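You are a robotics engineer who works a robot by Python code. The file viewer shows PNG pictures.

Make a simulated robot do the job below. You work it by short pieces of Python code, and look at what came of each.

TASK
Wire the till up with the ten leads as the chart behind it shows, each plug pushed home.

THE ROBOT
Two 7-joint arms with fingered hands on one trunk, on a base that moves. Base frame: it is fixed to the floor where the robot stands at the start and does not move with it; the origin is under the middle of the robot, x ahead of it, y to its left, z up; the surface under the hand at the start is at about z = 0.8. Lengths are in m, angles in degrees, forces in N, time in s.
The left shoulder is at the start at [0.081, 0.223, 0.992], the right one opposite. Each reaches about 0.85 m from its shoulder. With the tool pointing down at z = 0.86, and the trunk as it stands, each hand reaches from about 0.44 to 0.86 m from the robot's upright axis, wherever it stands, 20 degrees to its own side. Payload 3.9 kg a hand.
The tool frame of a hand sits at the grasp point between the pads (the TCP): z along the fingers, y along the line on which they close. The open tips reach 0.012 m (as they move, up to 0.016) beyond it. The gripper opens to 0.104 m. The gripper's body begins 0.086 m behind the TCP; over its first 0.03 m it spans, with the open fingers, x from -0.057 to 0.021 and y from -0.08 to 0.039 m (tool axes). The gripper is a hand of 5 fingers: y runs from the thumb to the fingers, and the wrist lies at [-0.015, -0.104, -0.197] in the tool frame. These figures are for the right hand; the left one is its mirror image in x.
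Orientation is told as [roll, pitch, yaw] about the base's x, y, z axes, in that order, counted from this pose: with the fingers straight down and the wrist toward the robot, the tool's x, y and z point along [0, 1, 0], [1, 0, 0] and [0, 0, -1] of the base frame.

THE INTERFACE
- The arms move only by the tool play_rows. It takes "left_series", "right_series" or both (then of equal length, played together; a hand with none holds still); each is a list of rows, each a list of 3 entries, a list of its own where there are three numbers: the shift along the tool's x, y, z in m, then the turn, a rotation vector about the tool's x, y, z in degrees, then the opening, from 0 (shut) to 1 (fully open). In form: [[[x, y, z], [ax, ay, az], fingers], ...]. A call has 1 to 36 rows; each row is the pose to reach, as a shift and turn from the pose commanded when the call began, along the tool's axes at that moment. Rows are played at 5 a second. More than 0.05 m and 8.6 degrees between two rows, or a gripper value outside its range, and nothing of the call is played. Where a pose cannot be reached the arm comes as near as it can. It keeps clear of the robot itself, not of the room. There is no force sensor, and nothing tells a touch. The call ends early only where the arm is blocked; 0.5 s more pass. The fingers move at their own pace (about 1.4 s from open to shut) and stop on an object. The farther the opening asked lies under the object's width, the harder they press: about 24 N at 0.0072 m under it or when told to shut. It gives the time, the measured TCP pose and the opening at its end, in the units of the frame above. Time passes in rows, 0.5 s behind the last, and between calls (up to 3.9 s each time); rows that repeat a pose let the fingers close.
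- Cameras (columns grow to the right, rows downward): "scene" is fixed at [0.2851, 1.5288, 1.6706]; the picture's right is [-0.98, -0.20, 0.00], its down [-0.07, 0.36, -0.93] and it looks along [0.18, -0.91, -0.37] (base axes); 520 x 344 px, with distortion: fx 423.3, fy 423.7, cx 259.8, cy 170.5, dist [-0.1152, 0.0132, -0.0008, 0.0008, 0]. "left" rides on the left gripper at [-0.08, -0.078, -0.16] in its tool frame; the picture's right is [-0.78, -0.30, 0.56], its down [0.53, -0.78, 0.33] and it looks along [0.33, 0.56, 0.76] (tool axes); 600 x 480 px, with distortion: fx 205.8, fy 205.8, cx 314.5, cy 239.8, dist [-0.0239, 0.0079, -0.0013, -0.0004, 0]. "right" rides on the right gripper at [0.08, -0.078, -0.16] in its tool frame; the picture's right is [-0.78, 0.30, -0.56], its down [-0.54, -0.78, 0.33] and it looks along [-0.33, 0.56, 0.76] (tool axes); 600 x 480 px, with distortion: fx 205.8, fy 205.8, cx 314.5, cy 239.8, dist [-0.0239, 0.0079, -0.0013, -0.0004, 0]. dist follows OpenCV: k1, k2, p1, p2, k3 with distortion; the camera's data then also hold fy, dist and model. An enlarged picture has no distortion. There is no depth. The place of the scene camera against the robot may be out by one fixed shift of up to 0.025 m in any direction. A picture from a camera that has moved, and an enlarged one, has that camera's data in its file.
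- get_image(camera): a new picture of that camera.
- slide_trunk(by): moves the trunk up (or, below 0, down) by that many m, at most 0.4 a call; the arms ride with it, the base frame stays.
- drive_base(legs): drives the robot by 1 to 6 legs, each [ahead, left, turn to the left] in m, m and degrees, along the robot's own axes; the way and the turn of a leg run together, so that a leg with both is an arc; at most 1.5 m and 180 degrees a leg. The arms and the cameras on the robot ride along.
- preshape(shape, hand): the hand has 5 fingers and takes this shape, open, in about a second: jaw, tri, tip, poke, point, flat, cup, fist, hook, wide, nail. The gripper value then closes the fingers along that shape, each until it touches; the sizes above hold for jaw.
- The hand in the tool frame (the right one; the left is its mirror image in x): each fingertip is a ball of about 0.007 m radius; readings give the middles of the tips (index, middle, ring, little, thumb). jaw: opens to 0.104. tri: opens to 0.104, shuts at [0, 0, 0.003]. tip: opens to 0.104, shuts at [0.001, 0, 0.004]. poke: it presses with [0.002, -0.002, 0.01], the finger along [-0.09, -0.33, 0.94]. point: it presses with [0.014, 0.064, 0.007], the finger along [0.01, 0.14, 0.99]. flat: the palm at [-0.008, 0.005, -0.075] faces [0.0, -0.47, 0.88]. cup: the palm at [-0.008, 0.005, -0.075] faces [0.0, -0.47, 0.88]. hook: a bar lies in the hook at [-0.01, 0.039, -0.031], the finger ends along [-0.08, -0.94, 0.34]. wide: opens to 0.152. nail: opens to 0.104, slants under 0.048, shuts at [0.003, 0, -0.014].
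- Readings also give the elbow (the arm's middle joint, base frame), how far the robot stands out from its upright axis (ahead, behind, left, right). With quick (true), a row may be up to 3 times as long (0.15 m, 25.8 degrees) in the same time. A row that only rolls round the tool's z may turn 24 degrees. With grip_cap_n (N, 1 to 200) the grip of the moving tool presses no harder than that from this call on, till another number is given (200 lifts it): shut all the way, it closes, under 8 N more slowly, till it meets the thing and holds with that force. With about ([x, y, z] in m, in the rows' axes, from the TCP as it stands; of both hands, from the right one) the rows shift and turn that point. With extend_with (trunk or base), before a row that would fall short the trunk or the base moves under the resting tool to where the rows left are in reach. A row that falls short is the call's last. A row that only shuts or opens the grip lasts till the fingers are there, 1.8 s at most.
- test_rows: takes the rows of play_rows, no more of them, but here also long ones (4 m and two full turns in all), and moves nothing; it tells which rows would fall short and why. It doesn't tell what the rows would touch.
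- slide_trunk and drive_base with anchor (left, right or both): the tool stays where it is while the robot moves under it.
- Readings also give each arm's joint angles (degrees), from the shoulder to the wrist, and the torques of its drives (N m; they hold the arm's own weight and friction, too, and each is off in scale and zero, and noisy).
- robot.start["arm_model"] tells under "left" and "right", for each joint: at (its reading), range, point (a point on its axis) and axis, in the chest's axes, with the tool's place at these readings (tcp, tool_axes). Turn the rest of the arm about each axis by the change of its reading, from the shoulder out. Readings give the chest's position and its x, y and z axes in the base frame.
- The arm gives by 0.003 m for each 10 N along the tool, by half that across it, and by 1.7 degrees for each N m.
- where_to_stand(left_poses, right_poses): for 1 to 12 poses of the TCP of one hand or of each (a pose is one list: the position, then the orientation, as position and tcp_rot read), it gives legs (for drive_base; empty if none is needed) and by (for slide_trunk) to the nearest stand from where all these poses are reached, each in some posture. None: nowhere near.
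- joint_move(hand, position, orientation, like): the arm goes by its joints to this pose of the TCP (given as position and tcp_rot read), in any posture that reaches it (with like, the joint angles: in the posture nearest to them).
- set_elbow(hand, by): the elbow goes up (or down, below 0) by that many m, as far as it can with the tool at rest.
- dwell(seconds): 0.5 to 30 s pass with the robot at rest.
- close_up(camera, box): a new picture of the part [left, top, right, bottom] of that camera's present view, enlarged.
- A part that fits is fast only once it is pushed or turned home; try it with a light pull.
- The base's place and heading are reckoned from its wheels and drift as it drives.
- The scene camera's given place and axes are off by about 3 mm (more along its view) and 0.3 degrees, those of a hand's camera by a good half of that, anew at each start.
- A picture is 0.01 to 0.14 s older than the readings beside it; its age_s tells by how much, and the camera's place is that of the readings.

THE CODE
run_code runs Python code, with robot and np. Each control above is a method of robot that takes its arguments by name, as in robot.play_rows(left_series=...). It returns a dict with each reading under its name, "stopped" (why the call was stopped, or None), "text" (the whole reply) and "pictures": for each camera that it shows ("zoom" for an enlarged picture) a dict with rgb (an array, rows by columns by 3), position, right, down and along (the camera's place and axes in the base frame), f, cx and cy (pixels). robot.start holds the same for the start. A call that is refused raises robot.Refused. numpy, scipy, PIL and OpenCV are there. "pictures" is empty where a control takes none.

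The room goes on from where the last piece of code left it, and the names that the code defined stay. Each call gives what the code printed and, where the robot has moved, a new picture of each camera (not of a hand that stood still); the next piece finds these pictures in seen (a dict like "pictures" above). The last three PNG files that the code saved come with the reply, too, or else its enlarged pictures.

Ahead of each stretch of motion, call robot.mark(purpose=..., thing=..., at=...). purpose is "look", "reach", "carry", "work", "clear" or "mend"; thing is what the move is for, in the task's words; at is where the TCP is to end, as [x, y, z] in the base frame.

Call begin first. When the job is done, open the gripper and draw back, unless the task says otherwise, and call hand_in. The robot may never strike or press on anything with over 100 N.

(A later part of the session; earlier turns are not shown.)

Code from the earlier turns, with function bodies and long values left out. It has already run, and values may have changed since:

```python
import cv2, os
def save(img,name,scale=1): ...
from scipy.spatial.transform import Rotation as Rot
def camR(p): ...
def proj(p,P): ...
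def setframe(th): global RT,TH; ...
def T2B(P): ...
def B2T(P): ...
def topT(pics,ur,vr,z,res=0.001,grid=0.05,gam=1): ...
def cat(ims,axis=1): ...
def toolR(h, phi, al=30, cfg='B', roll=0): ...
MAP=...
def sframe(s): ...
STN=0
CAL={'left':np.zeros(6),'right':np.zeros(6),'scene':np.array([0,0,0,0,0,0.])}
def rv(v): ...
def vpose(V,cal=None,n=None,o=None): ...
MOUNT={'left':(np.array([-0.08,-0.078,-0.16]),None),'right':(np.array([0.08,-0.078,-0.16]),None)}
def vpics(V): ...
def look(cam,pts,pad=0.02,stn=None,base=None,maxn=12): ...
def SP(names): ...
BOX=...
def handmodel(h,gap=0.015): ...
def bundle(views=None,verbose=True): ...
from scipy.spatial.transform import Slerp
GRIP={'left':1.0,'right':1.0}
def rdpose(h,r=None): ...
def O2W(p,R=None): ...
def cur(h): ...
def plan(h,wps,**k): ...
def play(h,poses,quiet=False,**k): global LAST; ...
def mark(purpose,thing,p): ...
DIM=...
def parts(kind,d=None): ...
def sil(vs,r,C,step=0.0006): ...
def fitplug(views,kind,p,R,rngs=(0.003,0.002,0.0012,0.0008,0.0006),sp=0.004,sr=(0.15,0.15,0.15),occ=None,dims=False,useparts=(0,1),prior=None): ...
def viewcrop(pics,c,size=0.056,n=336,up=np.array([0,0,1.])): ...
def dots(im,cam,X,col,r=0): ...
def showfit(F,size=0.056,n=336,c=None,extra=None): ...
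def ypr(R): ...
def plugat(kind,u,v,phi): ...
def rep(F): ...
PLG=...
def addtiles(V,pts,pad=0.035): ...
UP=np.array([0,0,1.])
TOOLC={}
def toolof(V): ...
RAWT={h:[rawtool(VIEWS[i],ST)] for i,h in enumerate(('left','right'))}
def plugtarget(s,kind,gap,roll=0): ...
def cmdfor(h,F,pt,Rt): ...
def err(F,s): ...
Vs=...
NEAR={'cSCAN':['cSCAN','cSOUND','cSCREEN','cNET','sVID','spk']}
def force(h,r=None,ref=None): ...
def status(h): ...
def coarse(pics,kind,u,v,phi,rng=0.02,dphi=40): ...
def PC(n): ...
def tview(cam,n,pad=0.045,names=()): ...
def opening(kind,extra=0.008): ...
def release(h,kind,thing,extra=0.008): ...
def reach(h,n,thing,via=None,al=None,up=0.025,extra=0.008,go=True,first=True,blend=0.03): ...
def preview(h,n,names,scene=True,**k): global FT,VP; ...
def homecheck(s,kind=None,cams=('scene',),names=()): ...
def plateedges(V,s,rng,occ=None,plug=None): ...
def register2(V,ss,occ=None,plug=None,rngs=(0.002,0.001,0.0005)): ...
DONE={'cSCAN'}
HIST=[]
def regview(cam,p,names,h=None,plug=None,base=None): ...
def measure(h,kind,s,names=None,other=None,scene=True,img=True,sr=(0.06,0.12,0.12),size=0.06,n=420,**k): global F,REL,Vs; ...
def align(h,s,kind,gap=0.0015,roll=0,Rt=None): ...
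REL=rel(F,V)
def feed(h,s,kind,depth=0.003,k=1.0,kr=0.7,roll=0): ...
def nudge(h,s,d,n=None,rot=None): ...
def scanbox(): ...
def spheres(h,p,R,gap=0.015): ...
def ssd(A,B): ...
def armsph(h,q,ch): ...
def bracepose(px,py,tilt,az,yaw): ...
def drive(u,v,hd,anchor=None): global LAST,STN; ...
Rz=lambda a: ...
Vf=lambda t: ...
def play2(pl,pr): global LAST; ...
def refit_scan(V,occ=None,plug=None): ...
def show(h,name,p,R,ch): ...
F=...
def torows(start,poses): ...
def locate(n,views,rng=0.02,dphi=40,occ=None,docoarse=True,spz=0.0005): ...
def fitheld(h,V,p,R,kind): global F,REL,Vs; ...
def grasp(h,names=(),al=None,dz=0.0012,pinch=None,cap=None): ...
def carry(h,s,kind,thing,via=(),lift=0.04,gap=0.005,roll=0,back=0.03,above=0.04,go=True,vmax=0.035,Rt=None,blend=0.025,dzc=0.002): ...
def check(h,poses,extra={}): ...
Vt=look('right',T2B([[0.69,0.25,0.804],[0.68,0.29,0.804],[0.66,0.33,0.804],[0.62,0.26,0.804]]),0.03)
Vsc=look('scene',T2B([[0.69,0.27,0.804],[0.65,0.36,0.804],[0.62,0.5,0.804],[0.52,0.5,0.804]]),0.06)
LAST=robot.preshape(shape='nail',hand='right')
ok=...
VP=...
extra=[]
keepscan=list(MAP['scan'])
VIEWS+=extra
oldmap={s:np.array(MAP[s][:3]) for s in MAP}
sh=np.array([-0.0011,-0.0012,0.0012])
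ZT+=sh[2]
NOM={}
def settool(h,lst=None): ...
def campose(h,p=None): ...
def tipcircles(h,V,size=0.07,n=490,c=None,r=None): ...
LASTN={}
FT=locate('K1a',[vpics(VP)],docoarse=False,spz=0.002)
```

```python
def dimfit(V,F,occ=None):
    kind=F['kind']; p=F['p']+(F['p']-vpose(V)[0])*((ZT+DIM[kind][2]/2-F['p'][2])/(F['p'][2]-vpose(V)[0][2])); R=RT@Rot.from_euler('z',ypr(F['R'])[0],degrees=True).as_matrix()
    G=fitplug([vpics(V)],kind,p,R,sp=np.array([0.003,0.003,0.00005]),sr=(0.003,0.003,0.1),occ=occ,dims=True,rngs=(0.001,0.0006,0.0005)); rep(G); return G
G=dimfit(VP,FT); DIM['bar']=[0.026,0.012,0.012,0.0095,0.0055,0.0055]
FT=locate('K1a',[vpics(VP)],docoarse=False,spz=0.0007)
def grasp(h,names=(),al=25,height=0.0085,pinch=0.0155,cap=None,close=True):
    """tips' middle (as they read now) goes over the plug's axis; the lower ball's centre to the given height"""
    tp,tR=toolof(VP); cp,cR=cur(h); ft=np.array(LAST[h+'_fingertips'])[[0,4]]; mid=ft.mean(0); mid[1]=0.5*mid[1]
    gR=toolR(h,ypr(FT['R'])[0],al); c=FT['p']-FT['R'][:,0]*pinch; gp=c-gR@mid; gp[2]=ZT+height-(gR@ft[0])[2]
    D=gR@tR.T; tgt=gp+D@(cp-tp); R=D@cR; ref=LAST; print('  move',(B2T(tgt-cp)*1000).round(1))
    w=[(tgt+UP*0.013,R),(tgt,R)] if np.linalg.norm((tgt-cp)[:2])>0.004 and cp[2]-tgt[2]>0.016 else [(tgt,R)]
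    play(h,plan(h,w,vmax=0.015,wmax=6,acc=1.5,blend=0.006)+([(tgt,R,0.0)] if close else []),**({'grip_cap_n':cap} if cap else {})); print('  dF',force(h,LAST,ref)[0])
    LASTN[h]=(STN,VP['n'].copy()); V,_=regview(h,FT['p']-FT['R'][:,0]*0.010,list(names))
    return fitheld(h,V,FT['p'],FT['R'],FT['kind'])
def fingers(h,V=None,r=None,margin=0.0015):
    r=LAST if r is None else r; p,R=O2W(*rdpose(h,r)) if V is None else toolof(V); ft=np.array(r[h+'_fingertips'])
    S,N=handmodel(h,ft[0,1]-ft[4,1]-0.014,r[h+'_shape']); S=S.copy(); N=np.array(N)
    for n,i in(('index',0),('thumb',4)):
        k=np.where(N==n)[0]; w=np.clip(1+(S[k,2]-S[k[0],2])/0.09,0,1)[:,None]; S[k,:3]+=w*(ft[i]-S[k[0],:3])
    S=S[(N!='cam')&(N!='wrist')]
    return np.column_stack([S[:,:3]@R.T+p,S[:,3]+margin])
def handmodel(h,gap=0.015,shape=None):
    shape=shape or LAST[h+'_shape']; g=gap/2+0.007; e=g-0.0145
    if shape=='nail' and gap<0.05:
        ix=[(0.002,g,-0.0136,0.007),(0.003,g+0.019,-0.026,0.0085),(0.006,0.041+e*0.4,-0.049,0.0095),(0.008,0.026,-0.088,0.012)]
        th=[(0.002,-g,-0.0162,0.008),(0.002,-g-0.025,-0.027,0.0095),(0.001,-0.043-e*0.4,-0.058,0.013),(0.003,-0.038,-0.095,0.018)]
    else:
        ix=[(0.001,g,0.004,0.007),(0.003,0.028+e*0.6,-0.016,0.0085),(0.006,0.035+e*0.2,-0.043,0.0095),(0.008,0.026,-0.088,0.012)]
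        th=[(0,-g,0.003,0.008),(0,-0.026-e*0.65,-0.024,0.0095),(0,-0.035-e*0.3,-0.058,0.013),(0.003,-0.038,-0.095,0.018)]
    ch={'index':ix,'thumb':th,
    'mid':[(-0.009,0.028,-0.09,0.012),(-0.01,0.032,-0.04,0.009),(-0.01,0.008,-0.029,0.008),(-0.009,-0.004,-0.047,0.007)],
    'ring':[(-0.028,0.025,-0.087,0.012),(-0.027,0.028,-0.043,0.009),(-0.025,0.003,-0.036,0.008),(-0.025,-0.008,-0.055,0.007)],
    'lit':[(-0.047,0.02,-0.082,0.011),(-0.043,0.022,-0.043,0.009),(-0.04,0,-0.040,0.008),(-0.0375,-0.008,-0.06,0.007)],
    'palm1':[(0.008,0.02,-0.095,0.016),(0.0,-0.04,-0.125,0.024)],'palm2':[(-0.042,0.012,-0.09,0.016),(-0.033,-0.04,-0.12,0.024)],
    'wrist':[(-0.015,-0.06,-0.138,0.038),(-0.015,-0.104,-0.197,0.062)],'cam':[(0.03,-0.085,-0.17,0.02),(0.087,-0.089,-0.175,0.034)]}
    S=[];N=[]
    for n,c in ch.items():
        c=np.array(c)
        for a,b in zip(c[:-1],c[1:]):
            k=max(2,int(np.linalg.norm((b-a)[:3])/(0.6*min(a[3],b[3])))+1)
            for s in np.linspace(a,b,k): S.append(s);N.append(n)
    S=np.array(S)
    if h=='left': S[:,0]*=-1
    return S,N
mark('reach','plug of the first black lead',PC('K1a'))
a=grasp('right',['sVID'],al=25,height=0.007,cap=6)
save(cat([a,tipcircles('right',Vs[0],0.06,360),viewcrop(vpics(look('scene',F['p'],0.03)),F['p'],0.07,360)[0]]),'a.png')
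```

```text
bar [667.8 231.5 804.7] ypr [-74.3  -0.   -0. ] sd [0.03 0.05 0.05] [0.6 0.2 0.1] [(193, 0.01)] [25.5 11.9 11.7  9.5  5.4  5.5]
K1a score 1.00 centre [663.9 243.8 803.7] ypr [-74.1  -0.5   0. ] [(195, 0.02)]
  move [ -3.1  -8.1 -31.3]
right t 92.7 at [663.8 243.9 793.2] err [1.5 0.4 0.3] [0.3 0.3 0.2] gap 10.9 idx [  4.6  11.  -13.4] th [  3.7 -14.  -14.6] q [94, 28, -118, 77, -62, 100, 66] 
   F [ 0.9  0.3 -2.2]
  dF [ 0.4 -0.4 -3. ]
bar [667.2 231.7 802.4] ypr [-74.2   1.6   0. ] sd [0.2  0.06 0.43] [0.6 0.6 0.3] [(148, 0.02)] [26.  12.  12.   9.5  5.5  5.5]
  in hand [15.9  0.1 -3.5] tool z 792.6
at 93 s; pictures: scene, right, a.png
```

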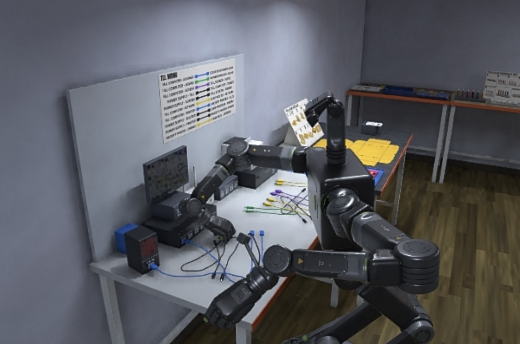

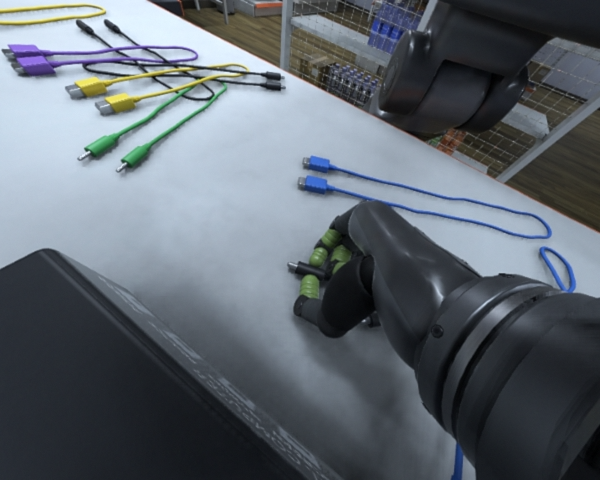

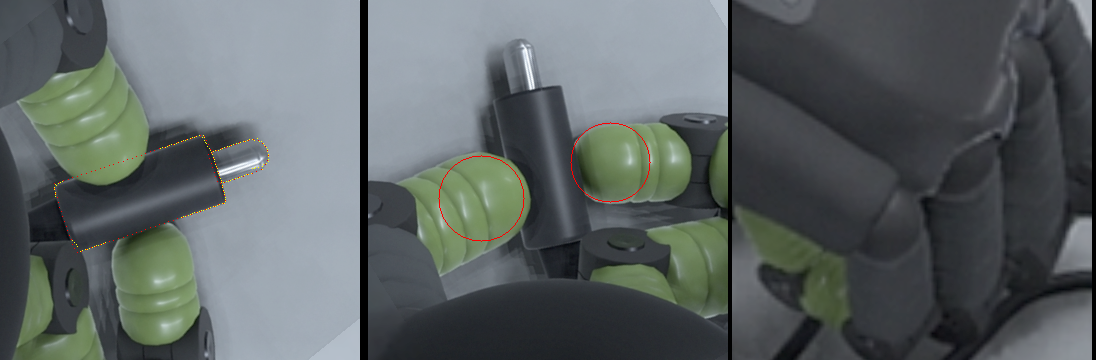

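```python
DIM['bar']=[0.02555,0.0119,0.0119,0.0095,0.0054,0.0054]
fitheld('right',Vs[0],FT['p'],FT['R'],'bar')
def carry(h,s,kind,thing,via=(),lift=0.04,gap=0.005,roll=0,back=0.03,above=0.04,go=True,vmax=0.035,Rt=None,blend=0.025,dzc=0.001,slow=True):
    pt,Rp=plugtarget(s,kind,gap,roll); tp_,tR_=cmdfor(h,F,pt,Rp if Rt is None else Rt); tp_=tp_+UP*dzc; cp,cR=cur(h); d=sframe(s)[1][:,0]
    w=[(cp+UP*lift-F['R'][:,0]*lift*0.1,cR)]; n=len(via); sl=Slerp([0,1],Rot.from_matrix([cR,tR_]))
    for i,x in enumerate(via): w.append((T2B(x[:3]),sl(x[3] if len(x)>3 else (i+1)/(n+1)).as_matrix()))
    w+=[(tp_+UP*above-d*back,tR_),(tp_-d*0.012+UP*0.002,tR_),(tp_,tR_)]
    poses=plan(h,w,blend=blend,vmax=vmax,acc=5); t=check(h,poses[2:] if False else poses)
    if go and 'every row' in t['text']: mark('carry',thing,tp_); play(h,poses); return True
    return poses
ok=carry('right','cPOW','bar','plug of the first black lead',via=[],lift=0.025,above=0.008,back=0.025,vmax=0.03,gap=0.006)
if ok is True: LASTN.pop('right'); measure('right','bar','cPOW',n=500)
```

```text
bar [667.9 232.  803.8] ypr [-74.5   2.2   0. ] sd [0.2  0.06 0.43] [0.6 0.6 0.3] [(148, 0.03)] [25.6 11.9 11.9  9.5  5.4  5.4]
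  in hand [16.3 -0.6 -4.8] tool z 792.6
16 rows; min clear ((5.9, 'table', 'index'), 0) | every row is in reach
right t 96.7 at [737.5 165.1 811.3] err [ 2.3  0.4 -1. ] [ 0.4  0.  -0.1] gap 6.5 idx [  4.2  10.3 -12.4] th [  2.6 -13.2 -14.8] q [106, 42, -133, 113, -112, 96, 23] 
   F [-2.8  0.9  1.6]
  own ['cPRN', 'cNET', 'rNET', 'rPOW', 'sPOW'] ([-0.0, 1.8, 0.6], [-0.05, 0.0, 0.02], 'holes', [0.35, 0.38, 0.27, 0.3, 0.21], 'edges', 379, 0.024)
  vs cPOW tip [-4.31 -1.88 -0.37] face -13.8 ypr [-1.  -2.7  0.3] sd [0.05 0.26 0.53] [0.6 0.6 0.3] [(143, 0.09)]
  vs cPOW tip [-4.44 -1.49  0.53] face -13.9 ypr [-1.4 -2.2  0.3] sd [0.05 0.13 0.27] [0.6 0.5 0.3] [(143, 0.07), (24, 0.46)]
  in hand [16.5 -0.7 -4.5] actual-cmd [ 1.1  0.3 -1. ]
at 97 s; pictures: scene, right, a.png
```

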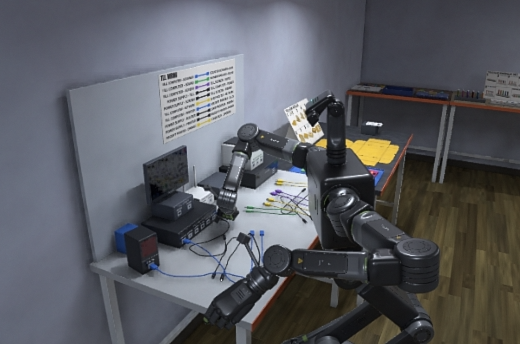

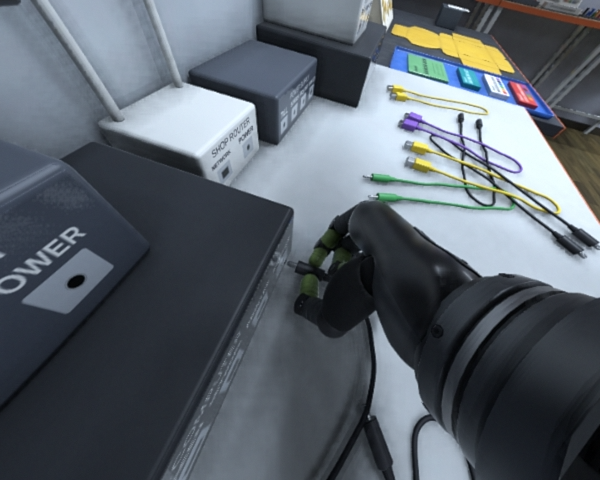

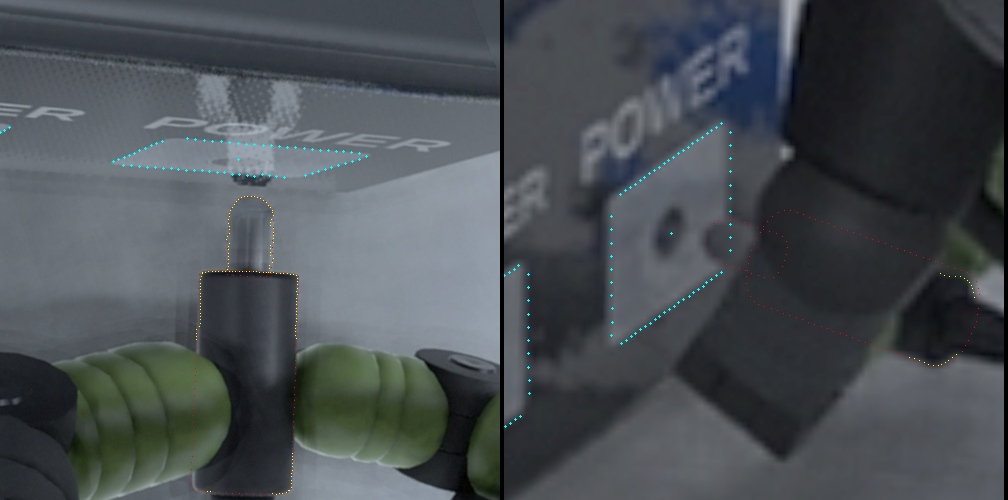

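```python
RFREE=LAST; mark('work','plug of the first black lead',cur('right')[0]+RT[:,0]*0.014)
play('right',feed('right','cPOW','bar',depth=0.0045)); print(force('right',LAST,RFREE)[0])
measure('right','bar','cPOW',n=500,useparts=(0,),scene=False)
```

```text
right t 98.2 at [746.6 165.7 812.7] err [ 2.7 -0.1  0.3] [ 0.  -0.  -0.1] gap 6.9 idx [  3.7   9.3 -14.3] th [  2.6 -13.2 -14.8] q [106, 42, -133, 111, -112, 95, 19] 
   F [-0.8  1.1  2.6]
[1.9 0.2 1.1]
  own ['cNET', 'rNET', 'rPOW', 'sPOW'] ([-0.5, 1.7, 1.5], [0.02, 0.08, -0.11], 'holes', [0.35, 0.28, 0.3, 0.23], 'edges', 301, 0.022)
  vs cPOW tip [ 2.01 -0.12 -0.5 ] face -7.5 ypr [-0.4 -1.1  0. ] sd [0.15 0.3  0.66] [0.6 1.3 0.6] [(89, 0.03)]
  in hand [13.9 -0.4 -4.6] actual-cmd [ 1.   0.5 -0.5]
at 98 s; pictures: scene, right, a.png
```

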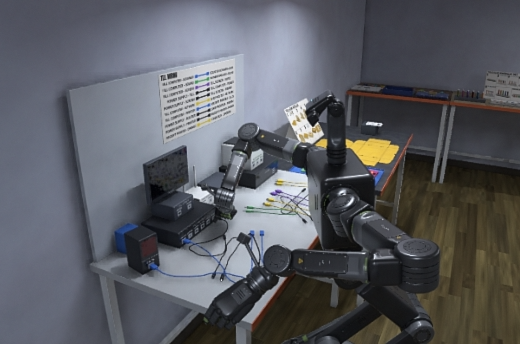

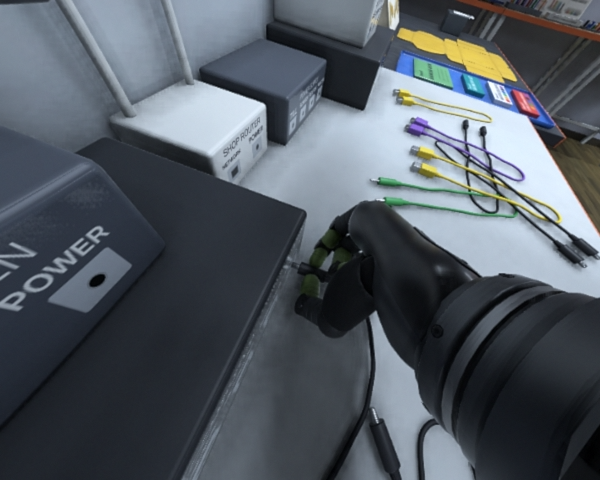

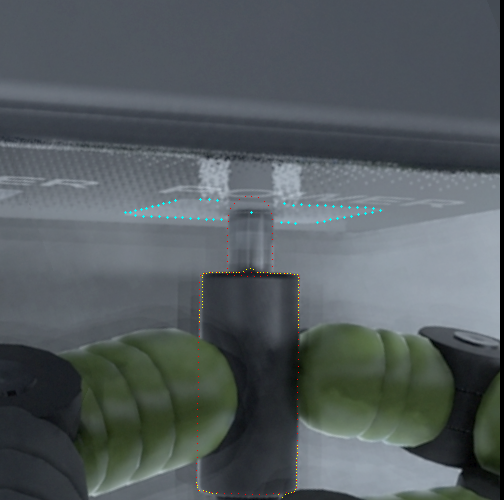

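```python
cp,cR=cur('right'); play('right',[(cp,cR,0)]+nudge('right','cPOW',[4,0.1,0.3],n=2),grip_cap_n=200); print(force('right',LAST,RFREE)[0])
measure('right','bar','cPOW',n=500,useparts=(0,),scene=False,rngs=(0.004,0.003,0.002,0.0012,0.0008,0.0006))
```

```text
right t 99.2 at [748.8 164.9 812. ] err [ 0.9 -1.  -0.7] [ 0.   0.1 -0.1] gap 5.9 idx [  3.7   9.3 -14.3] th [  2.  -12.1 -15.8] q [106, 42, -133, 111, -112, 95, 19] 
   F [4.4 1.8 2.4]
[7.1 0.9 0.9]
  own ['cNET', 'rNET', 'rPOW', 'sPOW'] ([-0.7, 1.5, 0.0], [0.03, 0.03, -0.08], 'holes', [0.37, 0.27, 0.31, 0.24], 'edges', 302, 0.026)
  vs cPOW tip [ 3.55 -0.94 -1.51] face -6.0 ypr [ 0.4  0.7 -0.1] sd [0.17 0.31 0.74] [0.6 1.5 0.7] [(86, 0.08)]
  in hand [13.2  0.  -4.3] actual-cmd [-1.  -0.1 -1. ]
at 99 s; pictures: scene, a.png
```

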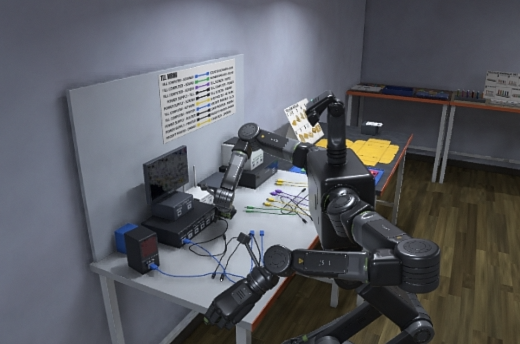

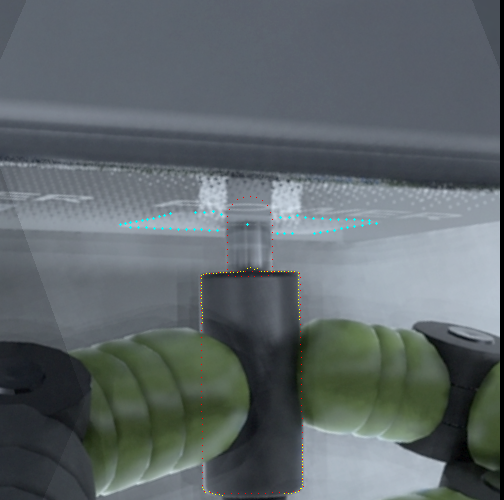

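```python
play('right',nudge('right','cPOW',[10.5,0.8,0.3])); print(force('right',LAST,RFREE)[0])
measure('right','bar','cPOW',names=['rNET','rPOW','sPOW','sVID'],n=500,useparts=(0,),scene=False,rngs=(0.004,0.003,0.002,0.0012,0.0008,0.0006),img=False)
save(cat([showfit(F,0.06,420),viewcrop(vpics(look('scene',F['p'],0.03)),F['p'],0.06,420)[0]]),'a.png')
```

```text
right t 100.4 at [755.1 164.7 811.7] err [-3.2 -1.9 -1.3] [0.  0.2 0. ] gap 5.9 idx [  3.7   9.3 -14.3] th [  1.2 -12.  -16.5] q [106, 42, -133, 109, -112, 95, 17] 
   F [9.2 2.5 4.1]
[11.8  1.7  2.7]
  own ['rNET', 'rPOW', 'sPOW'] ([-0.3, 1.2, 0.1], [0.01, 0.07, 0.01], 'holes', [0.29, 0.31, 0.25], 'edges', 187, 0.017)
  vs cPOW tip [10.43 -1.53 -3.43] face 0.9 ypr [ 1.   3.3 -0.1] sd [0.21 0.45 0.99] [0.6 2.  1. ] [(81, 0.1)]
  in hand [12.3  0.7 -2.4] actual-cmd [-4.7 -0.9 -0.7]
at 100 s; pictures: scene, right, a.png
```

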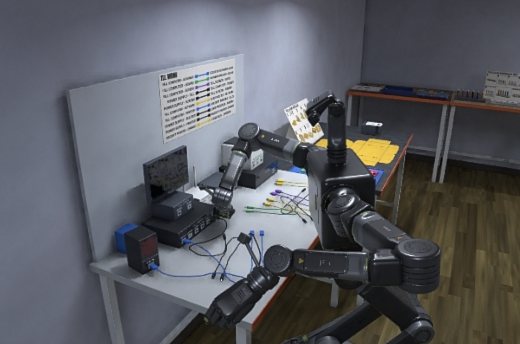

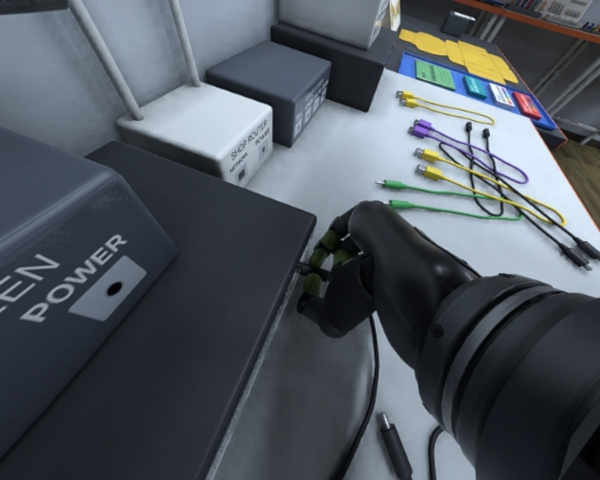

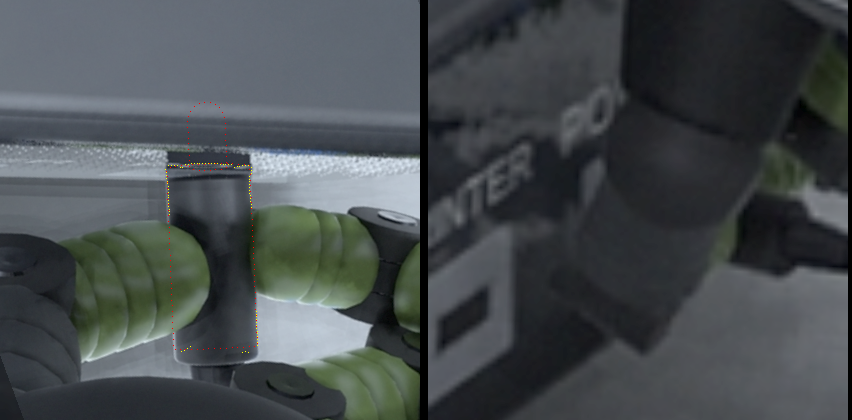

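```python
def gapview(h,s,size=0.04,n=480):
    c,Rs=sframe(s); V,_=regview(h,c-Rs[:,0]*0.01,[x for x in NEAR[s] if x!=s]); return viewcrop(vpics(V),c-Rs[:,0]*0.011,size,n,up=Rs[:,0])[0]
a=gapview('right','cPOW')
play('right',nudge('right','cPOW',[3.5,0.3,0.0])); print(force('right',LAST,RFREE)[0])
save(cat([a,gapview('right','cPOW')]),'a.png')
```

```text
right t 101.1 at [757.6 165.4 812.4] err [-4.2 -1.5 -0.6] [ 0.   0.2 -0.1] gap 6.0 idx [  3.7   9.3 -14.3] th [ -0.1 -11.6 -15.3] q [106, 42, -133, 109, -112, 94, 17] 
   F [15.   1.3  3.7]
[17.6  0.4  2.2]
at 101 s; pictures: scene, a.png
```

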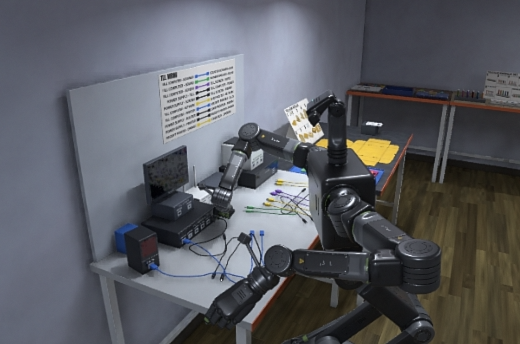

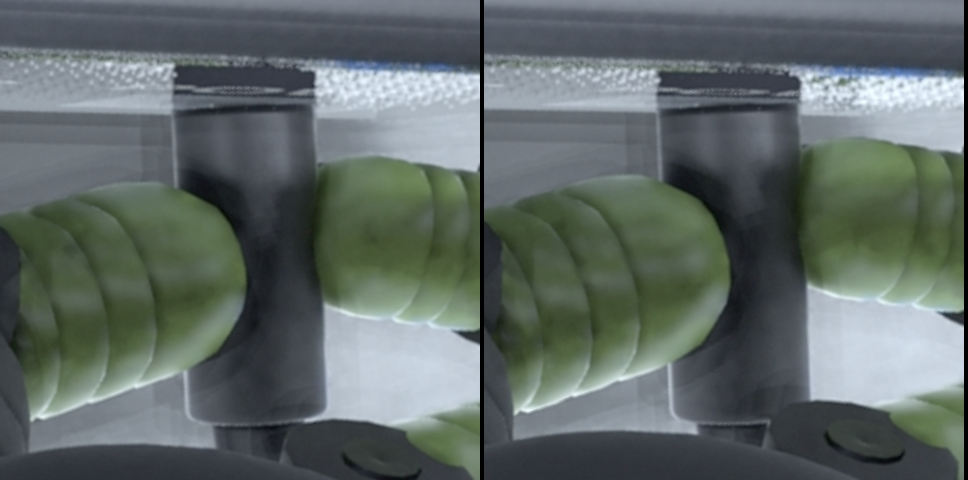

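```python
def finish(h,s,kind,back,lat=(0,0),extra=0.010,thing=None):
    cp,cR=cur(h); c,Rs=sframe(s); pn=cp+Rs@np.array([-back,lat[0],lat[1]])*1e-3
    mark('work','plug in %s, light pull'%(thing or s),pn); r0=LAST
    play(h,[(cp+(pn-cp)*t,cR,0) for t in(0.45,0.85,1)]); fp=force(h,LAST,r0)[0]; rp=LAST
    release(h,kind,'plug in %s'%(thing or s),extra); print('  pull was',force(h,rp,LAST)[0],'push was',force(h,r0,LAST)[0]); DONE.add(s)
finish('right','cPOW','bar',11.5,(-0.8,0),thing='the computer POWER socket')
a=gapview('right','cPOW')
Vt=look('right',PC('K1b'),0.05); Vsc=look('scene',PC('K1b'),0.05)
FT=locate('K1b',[vpics(Vt),vpics(Vsc)],rng=0.025,dphi=40)
save(cat([a,topT(vpics(Vsc),[0.58,0.76],[0.24,0.44],0.804,res=0.0004,grid=0.02,gam=0.7),showfit(FT,0.08,240)]),'a.png')
```

```text
right t 102.7 at [754.1 165.6 814. ] err [ 3.7 -0.6  1. ] [ 0.2  0.1 -0.2] gap 5.4 idx [  3.9   9.1 -12.9] th [  1.9 -11.7 -16.3] q [106, 43, -132, 110, -112, 95, 18] 
   F [-4.7  2.   2.9]
right t 104.3 at [752.9 165.3 812.7] err [ 2.6 -0.9 -0.3] [ 0.2  0.1 -0.1] gap 21.9 idx [  3.3  18.7 -14. ] th [  3.  -19.3 -14.7] q [106, 43, -132, 110, -112, 95, 18] 
   F [-3.   1.1  2.3]
  pull was [-1.8  0.9  0.6] push was [17.9  0.2  1.4]
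K1b score 0.21 centre [681.7 299.5 804.8] ypr [-91.9   0.7  -0. ] [(20, 0.25), (71, 0.53)]
at 104 s; pictures: scene, right, a.png
```

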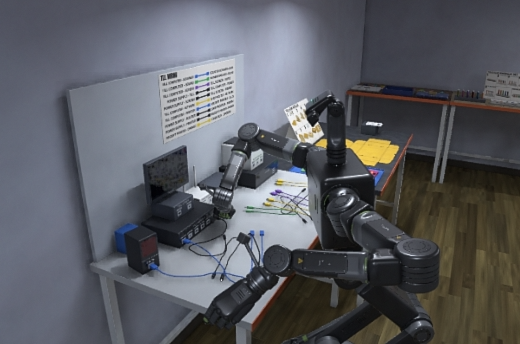

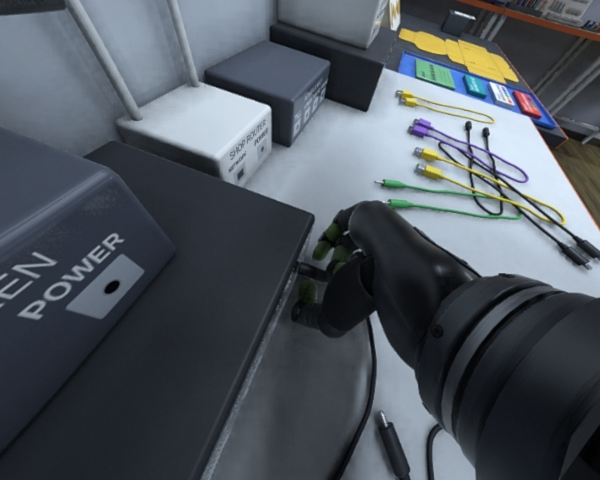

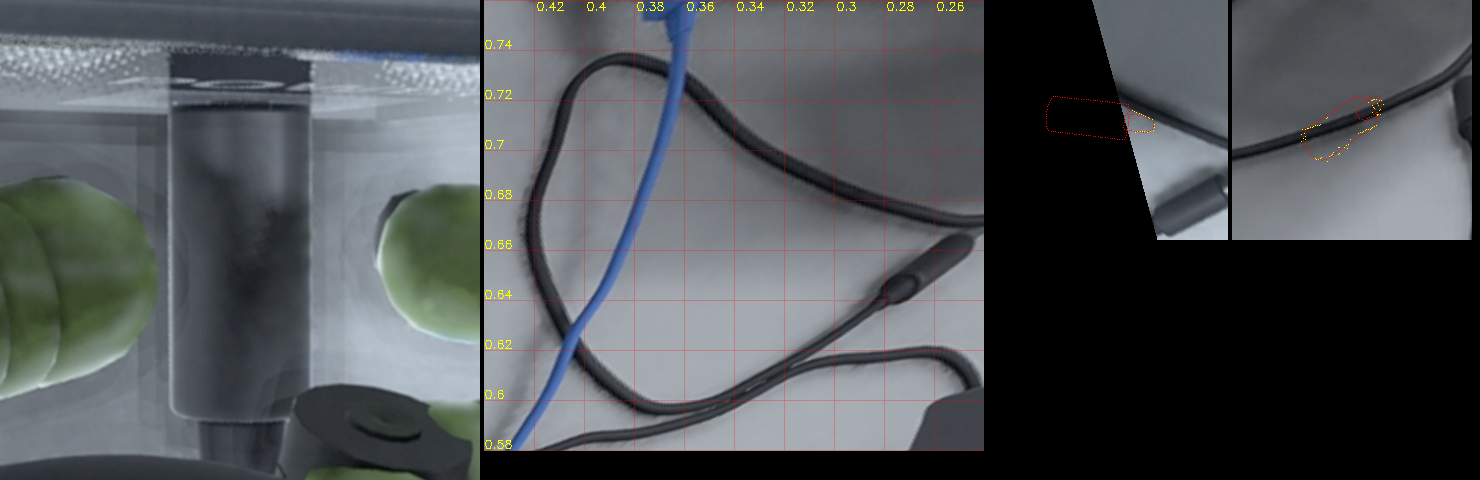

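```python
PLG['K1b']=('bar',0.654,0.258,-58); Vt=look('right',PC('K1b'),0.04); Vsc=look('scene',PC('K1b'),0.04)
FT=locate('K1b',[vpics(Vt),vpics(Vsc)],rng=0.012,dphi=20)
def reach(h,n,thing,via=None,al=25,up=0.024,extra=0.010,go=True,first=True,blend=0.03,shape=None):
    kind,u,v,phi=PLG[n]; p,R=plugat(kind,u,v,phi); gR=toolR(h,phi,al); tip=np.array([0.002*(1 if h=='right' else -1),0,-0.0145]) if LAST[h+'_shape']=='nail' else np.array([0,0,0.004])
    c=p-R[:,0]*0.0155; c[2]=ZT+0.009; gp=c-gR@tip; cp,cR=cur(h); g=opening(kind,extra)
    w=[(cp-cR[:,2]*0.012+UP*0.022,cR,GRIP[h])] if first else []
    w+=via or []
    w+=[(gp+UP*(up+0.02),gR,g),(gp+UP*up,gR,g)]
    poses=plan(h,w,blend=blend); t=check(h,poses)
    if go and 'every row' in t['text']: mark('reach',thing,gp); play(h,poses); return True
    return poses
def preview(h,n,names=(),docoarse=False,size=0.08,**k):
    global FT,VP
    LASTN.pop(h,None); VP,_=regview(h,PC(n),list(names)); addtiles(VP,np.array([PC(n)]),0.034); print(' ',list(VP['obs']),(VP['n'][:3]*1000).round(1))
    FT=locate(n,[vpics(VP)],occ=fingers(h,VP),docoarse=docoarse,**{'spz':0.0008,**k}); return showfit(FT,size,360)
ok=reach('right','K1b','second plug of the first black lead',via=[(T2B([0.70,0.19,0.86]),toolR('right',-25,25))])
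if ok is True: save(preview('right','K1b',['cNET','cPRN','sPOW','sVID']),'a.png')
```

```text
K1b score 0.74 centre [651.6 265.  805. ] ypr [-54.4   2.2   0. ] [(180, 0.04), (106, 0.19)]
12 rows; min clear ((10.4, 'comp', 'index'), 0) | every row is in reach
right t 107.7 at [655.9 261.9 817.5] err [ 3.4 -1.9 -0.4] [-0.2  0.1  0.3] gap 21.9 idx [  3.3  18.7 -14. ] th [  3.  -19.3 -14.7] q [96, 24, -117, 85, -69, 104, 60] 
   F [-0.4  0.8  2.2]
  ['cNET', 'cPRN'] [1.4 0.5 0.1]
K1b score 1.00 centre [651.7 264.3 804.3] ypr [-53.5  -0.5  -0. ] [(174, 0.02)]
at 108 s; pictures: scene, right, a.png
```

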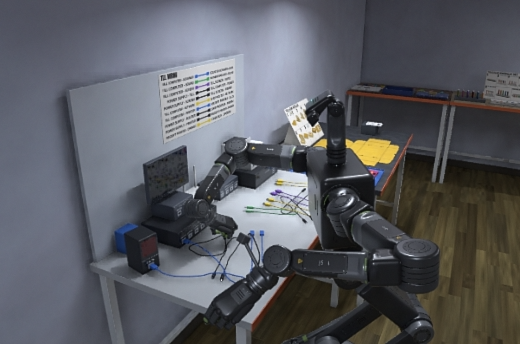

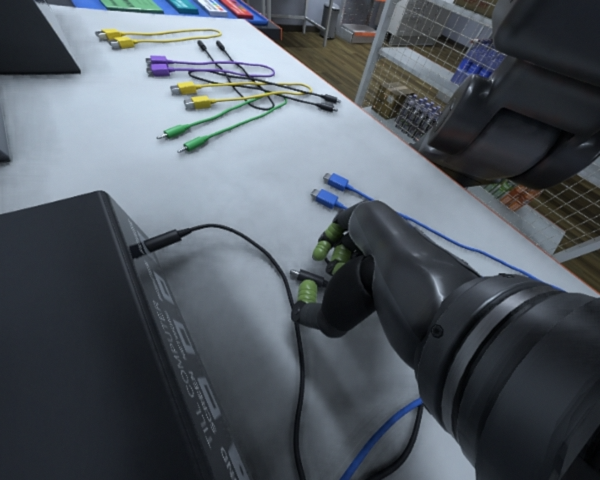

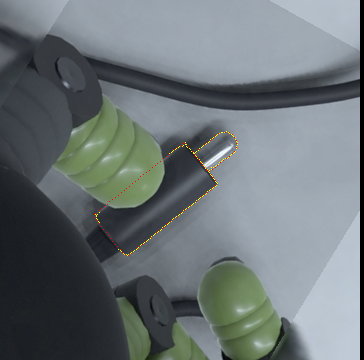

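```python
a=grasp('right',['cNET','cPRN'],al=25,height=0.0065,cap=7)
def held(h): return LAST[h+'_finger_gap']>0.003 and abs(REL[0][1])<0.005
if held('right'):
    ok=carry('right','pTILL','bar','second plug of the first black lead',via=[(0.70,0.17,0.855,0.4),(0.745,0.05,0.855,0.8)],lift=0.045,above=0.015,back=0.03,vmax=0.032,gap=0.005)
    if ok is True: LASTN.pop('right'); measure('right','bar','pTILL',img=False); a=cat([a,showfit(F,0.06,420,extra=SP(['pTILL']))])
save(a,'a.png')
```

```text
move [ -3.7   0.5 -25.3]
right t 109.4 at [651.3 265.  794.1] err [2.5 0.7 1.5] [-0.2  0.2  0.1] gap 12.7 idx [  4.3  11.8 -13.3] th [  3.  -14.3 -15.3] q [94, 23, -118, 83, -71, 102, 59] 
   F [ 1.2  1.2 -4.6]
  dF [ 1.5  0.3 -6.9]
bar [658.9 254.1 803.9] ypr [-54.9  -0.6  -0. ] sd [0.18 0.11 0.41] [0.6 0.6 0.3] [(147, 0.02)] [25.6 11.9 11.9  9.5  5.4  5.4]
  in hand [16.1  1.  -4.4] tool z 793.1
19 rows; min clear ((5.8, 'table', 'index'), 0) | every row is in reach
right t 113.7 at [822.1 -52.7 810.7] err [ 2.5 -1.5 -1.8] [0.3 0.3 0. ] gap 7.5 idx [  2.8  10.3 -14.3] th [  3.8 -13.3 -15.5] q [106, 80, -129, 105, -134, 86, -17] 
   F [-4.6  1.7  3.5]
  own ['rPOW'] ([-0.6, 1.5, 0.1], [0.01, 0.01, 0.02], 'holes', [0.36], 'edges', 128, 0.019)
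  vs pTILL tip [-4.12 -4.5  -1.5 ] face -13.6 ypr [-1.7 -3.7  0.5] sd [0.07 0.23 0.49] [0.6 1.  0.5] [(130, 0.07)]
  vs pTILL tip [-4.14 -4.34 -1.16] face -13.6 ypr [-1.6 -4.   0.5] sd [0.06 0.12 0.27] [0.6 0.6 0.3] [(147, 0.06), (35, 0.44)]
  in hand [16.1  0.2 -3.7] actual-cmd [ 1.9 -1.6 -1.6]
at 114 s; pictures: scene, right, a.png
```

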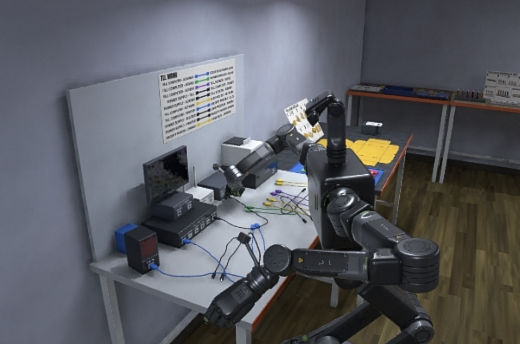

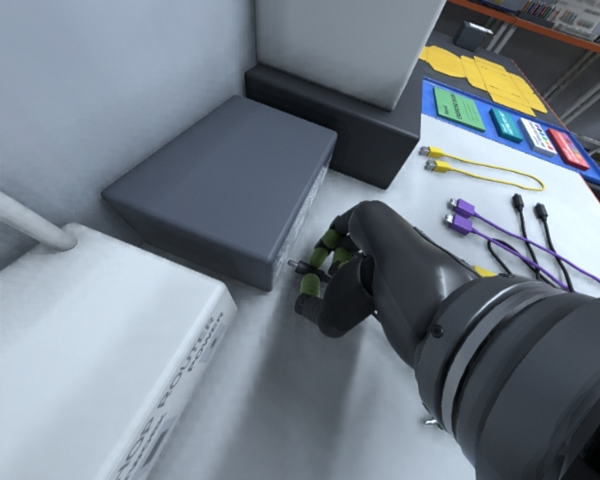

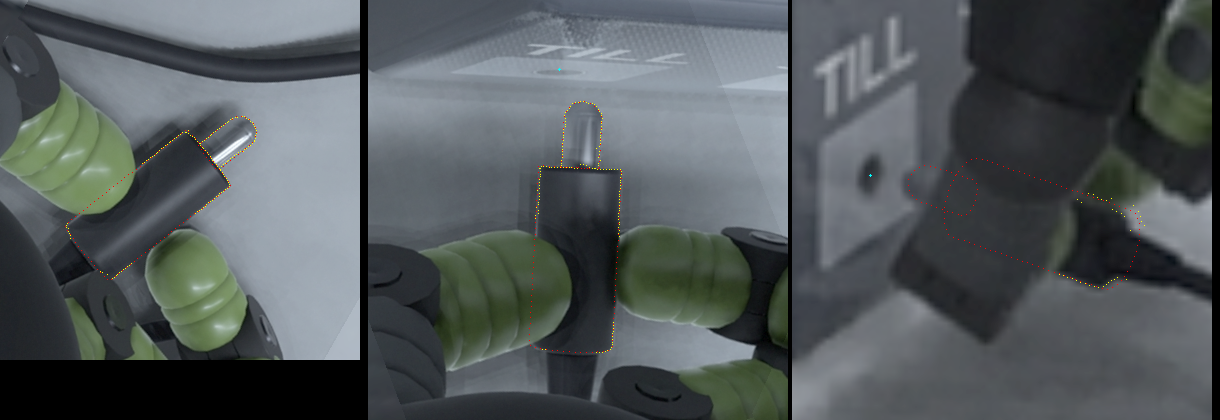

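```python
def feed(h,s,kind,depth=0.003,k=1.0,kr=0.7,dv=0,dz=0):
    c,Rs=sframe(s); l=DIM[kind][3]; tip=F['p']+F['R'][:,0]*l; e=Rs.T@(tip-c); cp,cR=cur(h)
    w=np.cross(F['R'][:,0],Rs[:,0]) if kind in('bar','aud') else Rot.from_matrix(Rs@F['R'].T).as_rotvec()
    D=rv(w*kr); p1=tip+D@(cp-tip)-Rs@np.array([0,e[1]*k-dv,e[2]*k-dz]); R1=D@cR; d=depth-e[0]
    pre=max(0,-e[0]-0.002); big=np.hypot(e[1],e[2])>0.001 or np.linalg.norm(w*kr)>0.04
    rows=[(p1+Rs[:,0]*pre*0.6,R1,0)]+([(p1+Rs[:,0]*pre,R1,0)] if big else [])
    if np.linalg.norm(w*kr)>0.12: rows=[((cp+p1)/2,rv(w*kr/2)@cR,0)]+rows
    n=max(1,int(np.ceil((d-pre)/0.0025))); rows+=[(p1+Rs[:,0]*(pre+(d-pre)*(i+1)/n),R1,0) for i in range(n)]
    return rows
RFREE=LAST; mark('work','second plug of the first black lead',cur('right')[0]+RT[:,0]*0.014)
play('right',feed('right','pTILL','bar',depth=0.003)); print(force('right',LAST,RFREE)[0])
measure('right','bar','pTILL',img=False,useparts=(0,),scene=False)
save(cat([showfit(F,0.05,420,c=F['p']),viewcrop(vpics(look('scene',F['p'],0.03)),F['p'],0.05,420)[0]]),'a.png')
```

```text
right t 115.5 at [830.7 -48.3 814.5] err [ 4.5 -0.9 -0.3] [0.3 0.2 0.2] gap 7.6 idx [  2.8  10.3 -14.3] th [  1.3 -13.3 -16.2] q [106, 78, -128, 102, -131, 85, -21] 
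   F [-2.2  1.8  2.6]
[ 2.3  0.2 -0.7]
  own ['rPOW'] ([0.0, 0.8, 1.2], [0.01, 0.03, 0.01], 'holes', [0.37], 'edges', 114, 0.021)
  vs pTILL tip [ 0.73 -1.76 -3.29] face -8.7 ypr [-2.6 -3.1  0.5] sd [0.21 0.31 0.77] [0.6 1.8 1. ] [(80, 0.06)]
  in hand [11.7  1.9 -0.9] actual-cmd [ 2.6 -1.3 -1.1]
at 115 s; pictures: scene, right, a.png
```

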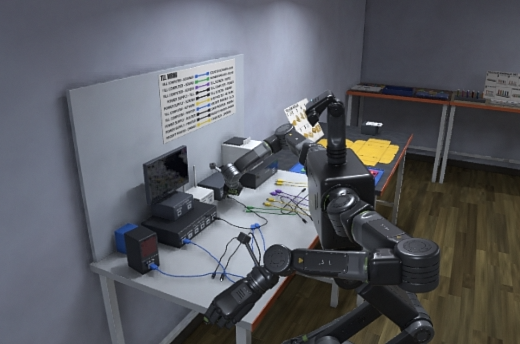

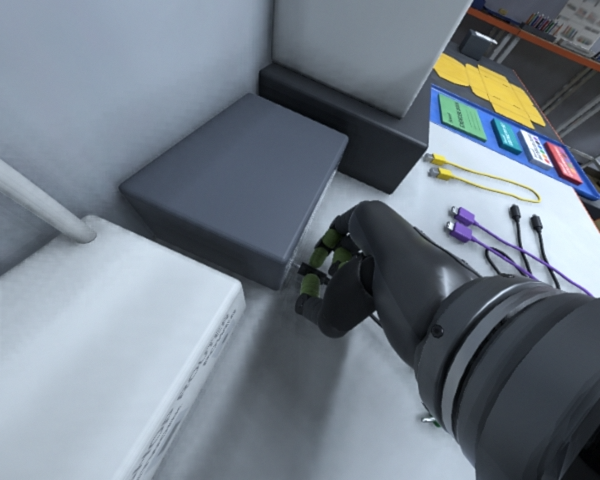

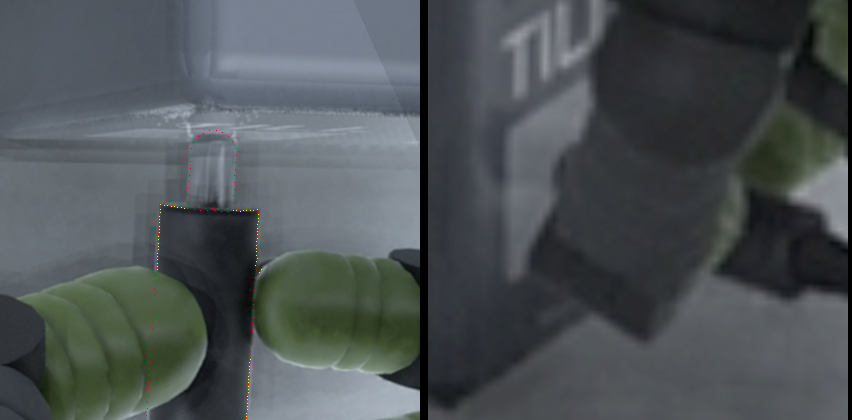

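```python
V=Vs[0]; VSn=look('scene',F['p']-F['R'][:,0]*0.015,0.03); c,Rs=sframe('pTILL'); C=vpose(V)[0]; ims=[]
for dz in (-0.003,-0.0015,0,0.0015):
    tip=F['p']+F['R'][:,0]*DIM['bar'][3]; k=(c[2]+dz-C[2])/(tip[2]-C[2]); p=C+(tip-C)*k-F['R'][:,0]*DIM['bar'][3]
    G=dict(F,p=p,views=[vpics(VSn)],E=[[]]); im=showfit(G,0.04,320,c=F['p']-F['R'][:,0]*0.022)
    cam=viewcrop(vpics(VSn),F['p']-F['R'][:,0]*0.022,0.04,320)[1]; vs,r=parts('bar')[2]; A,B,t,nn=sil(vs,r,G['R'].T@(cam['position']-p),0.0008); dots(im,cam,(vs[A]*(1-t)[:,None]+vs[B]*t[:,None])@G['R'].T+p,(255,255,0)); ims.append(im); err(G,'pTILL')
save(cat([cat(ims),viewcrop(vpics(V),F['p'],0.04,640,up=RT[:,0])[0]],0),'a.png')
```

```text
vs pTILL tip [ 0.71 -1.62 -3.  ] face -8.8 ypr [-2.6 -3.1  0.5] sd [0.21 0.31 0.77] [0.6 1.8 1. ] [(80, 0.06)]
  vs pTILL tip [ 0.63 -0.93 -1.5 ] face -8.8 ypr [-2.6 -3.1  0.5] sd [0.21 0.31 0.77] [0.6 1.8 1. ] [(80, 0.06)]
  vs pTILL tip [ 0.55 -0.23  0.  ] face -8.9 ypr [-2.6 -3.1  0.5] sd [0.21 0.31 0.77] [0.6 1.8 1. ] [(80, 0.06)]
  vs pTILL tip [0.47 0.47 1.5 ] face -9.0 ypr [-2.6 -3.1  0.5] sd [0.21 0.31 0.77] [0.6 1.8 1. ] [(80, 0.06)]
at 115 s; pictures: a.png
```

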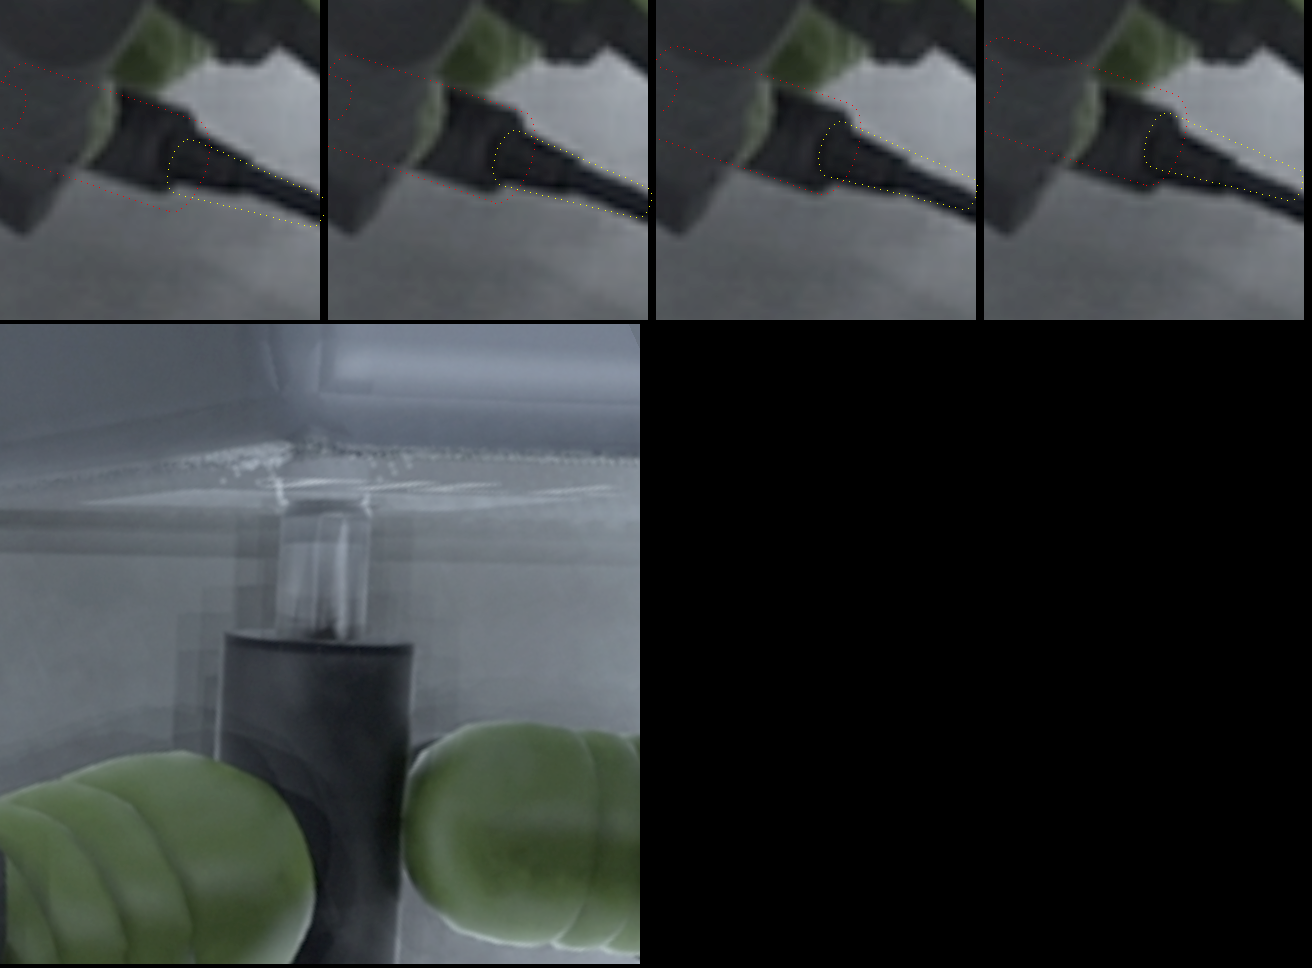

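```python
cp,cR=cur('right'); p1=cp+Rs@np.array([-0.0003,0.001,0.0021])
play('right',[(p1,cR,0),(p1,cR,0),(p1+Rs[:,0]*0.0025,cR,0),(p1+Rs[:,0]*0.005,cR,0)],grip_cap_n=200); print(force('right',LAST,RFREE)[0])
def inview(h,s,kind):
    c,Rs=sframe(s); V,_=regview(h,c-Rs[:,0]*0.016,[x for x in NEAR[s] if x!=s]); VSn=look('scene',c-Rs[:,0]*0.02,0.03); ims=[]
    for v,up in((vpics(V),Rs[:,0]),(vpics(VSn),UP)):
        im,cam=viewcrop(v,c-Rs[:,0]*0.016,0.05,450,up=up); pt,Rp=plugtarget(s,kind,-DIM[kind][3]); vs,r=parts(kind)[0]; A,B,t,nn=sil(vs,r,Rp.T@(cam['position']-pt),0.0008)
        dots(im,cam,(vs[A]*(1-t)[:,None]+vs[B]*t[:,None]+r*nn)@Rp.T+pt,(255,0,0)); ims.append(im)
    return cat(ims)
save(inview('right','pTILL','bar'),'a.png')
```

```text
right t 116.7 at [832.5 -50.1 813.6] err [ 1.5 -3.7 -3.3] [0.1 0.4 0.1] gap 5.6 idx [  3.9  10.1 -13.2] th [  1.4 -12.5 -15.2] q [106, 78, -128, 101, -130, 85, -22] 
   F [1.3 3.2 2.7]
[ 5.7  1.5 -0.5]
at 117 s; pictures: scene, a.png
```

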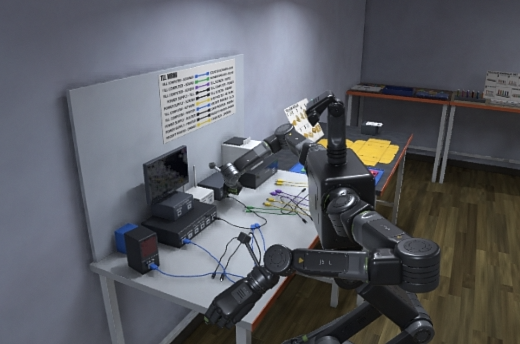

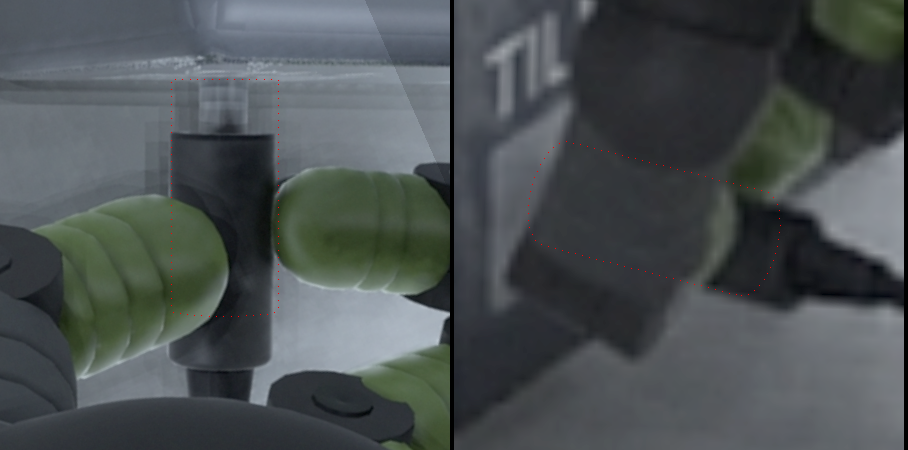

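```python
play('right',nudge('right','pTILL',[12.5,1.2,0.6])); print(force('right',LAST,RFREE)[0])
save(inview('right','pTILL','bar'),'a.png')
```

```text
right t 118.4 at [840.5 -48.7 814.9] err [-3.  -3.5 -2.6] [0.1 0.5 0.1] gap 5.2 idx [  3.9  10.1 -13.2] th [  1.4 -12.5 -15.2] q [106, 76, -127, 99, -129, 84, -22] 
   F [8.2 3.8 1.6]
[12.6  2.1 -1.5]
at 119 s; pictures: scene, right, a.png
```

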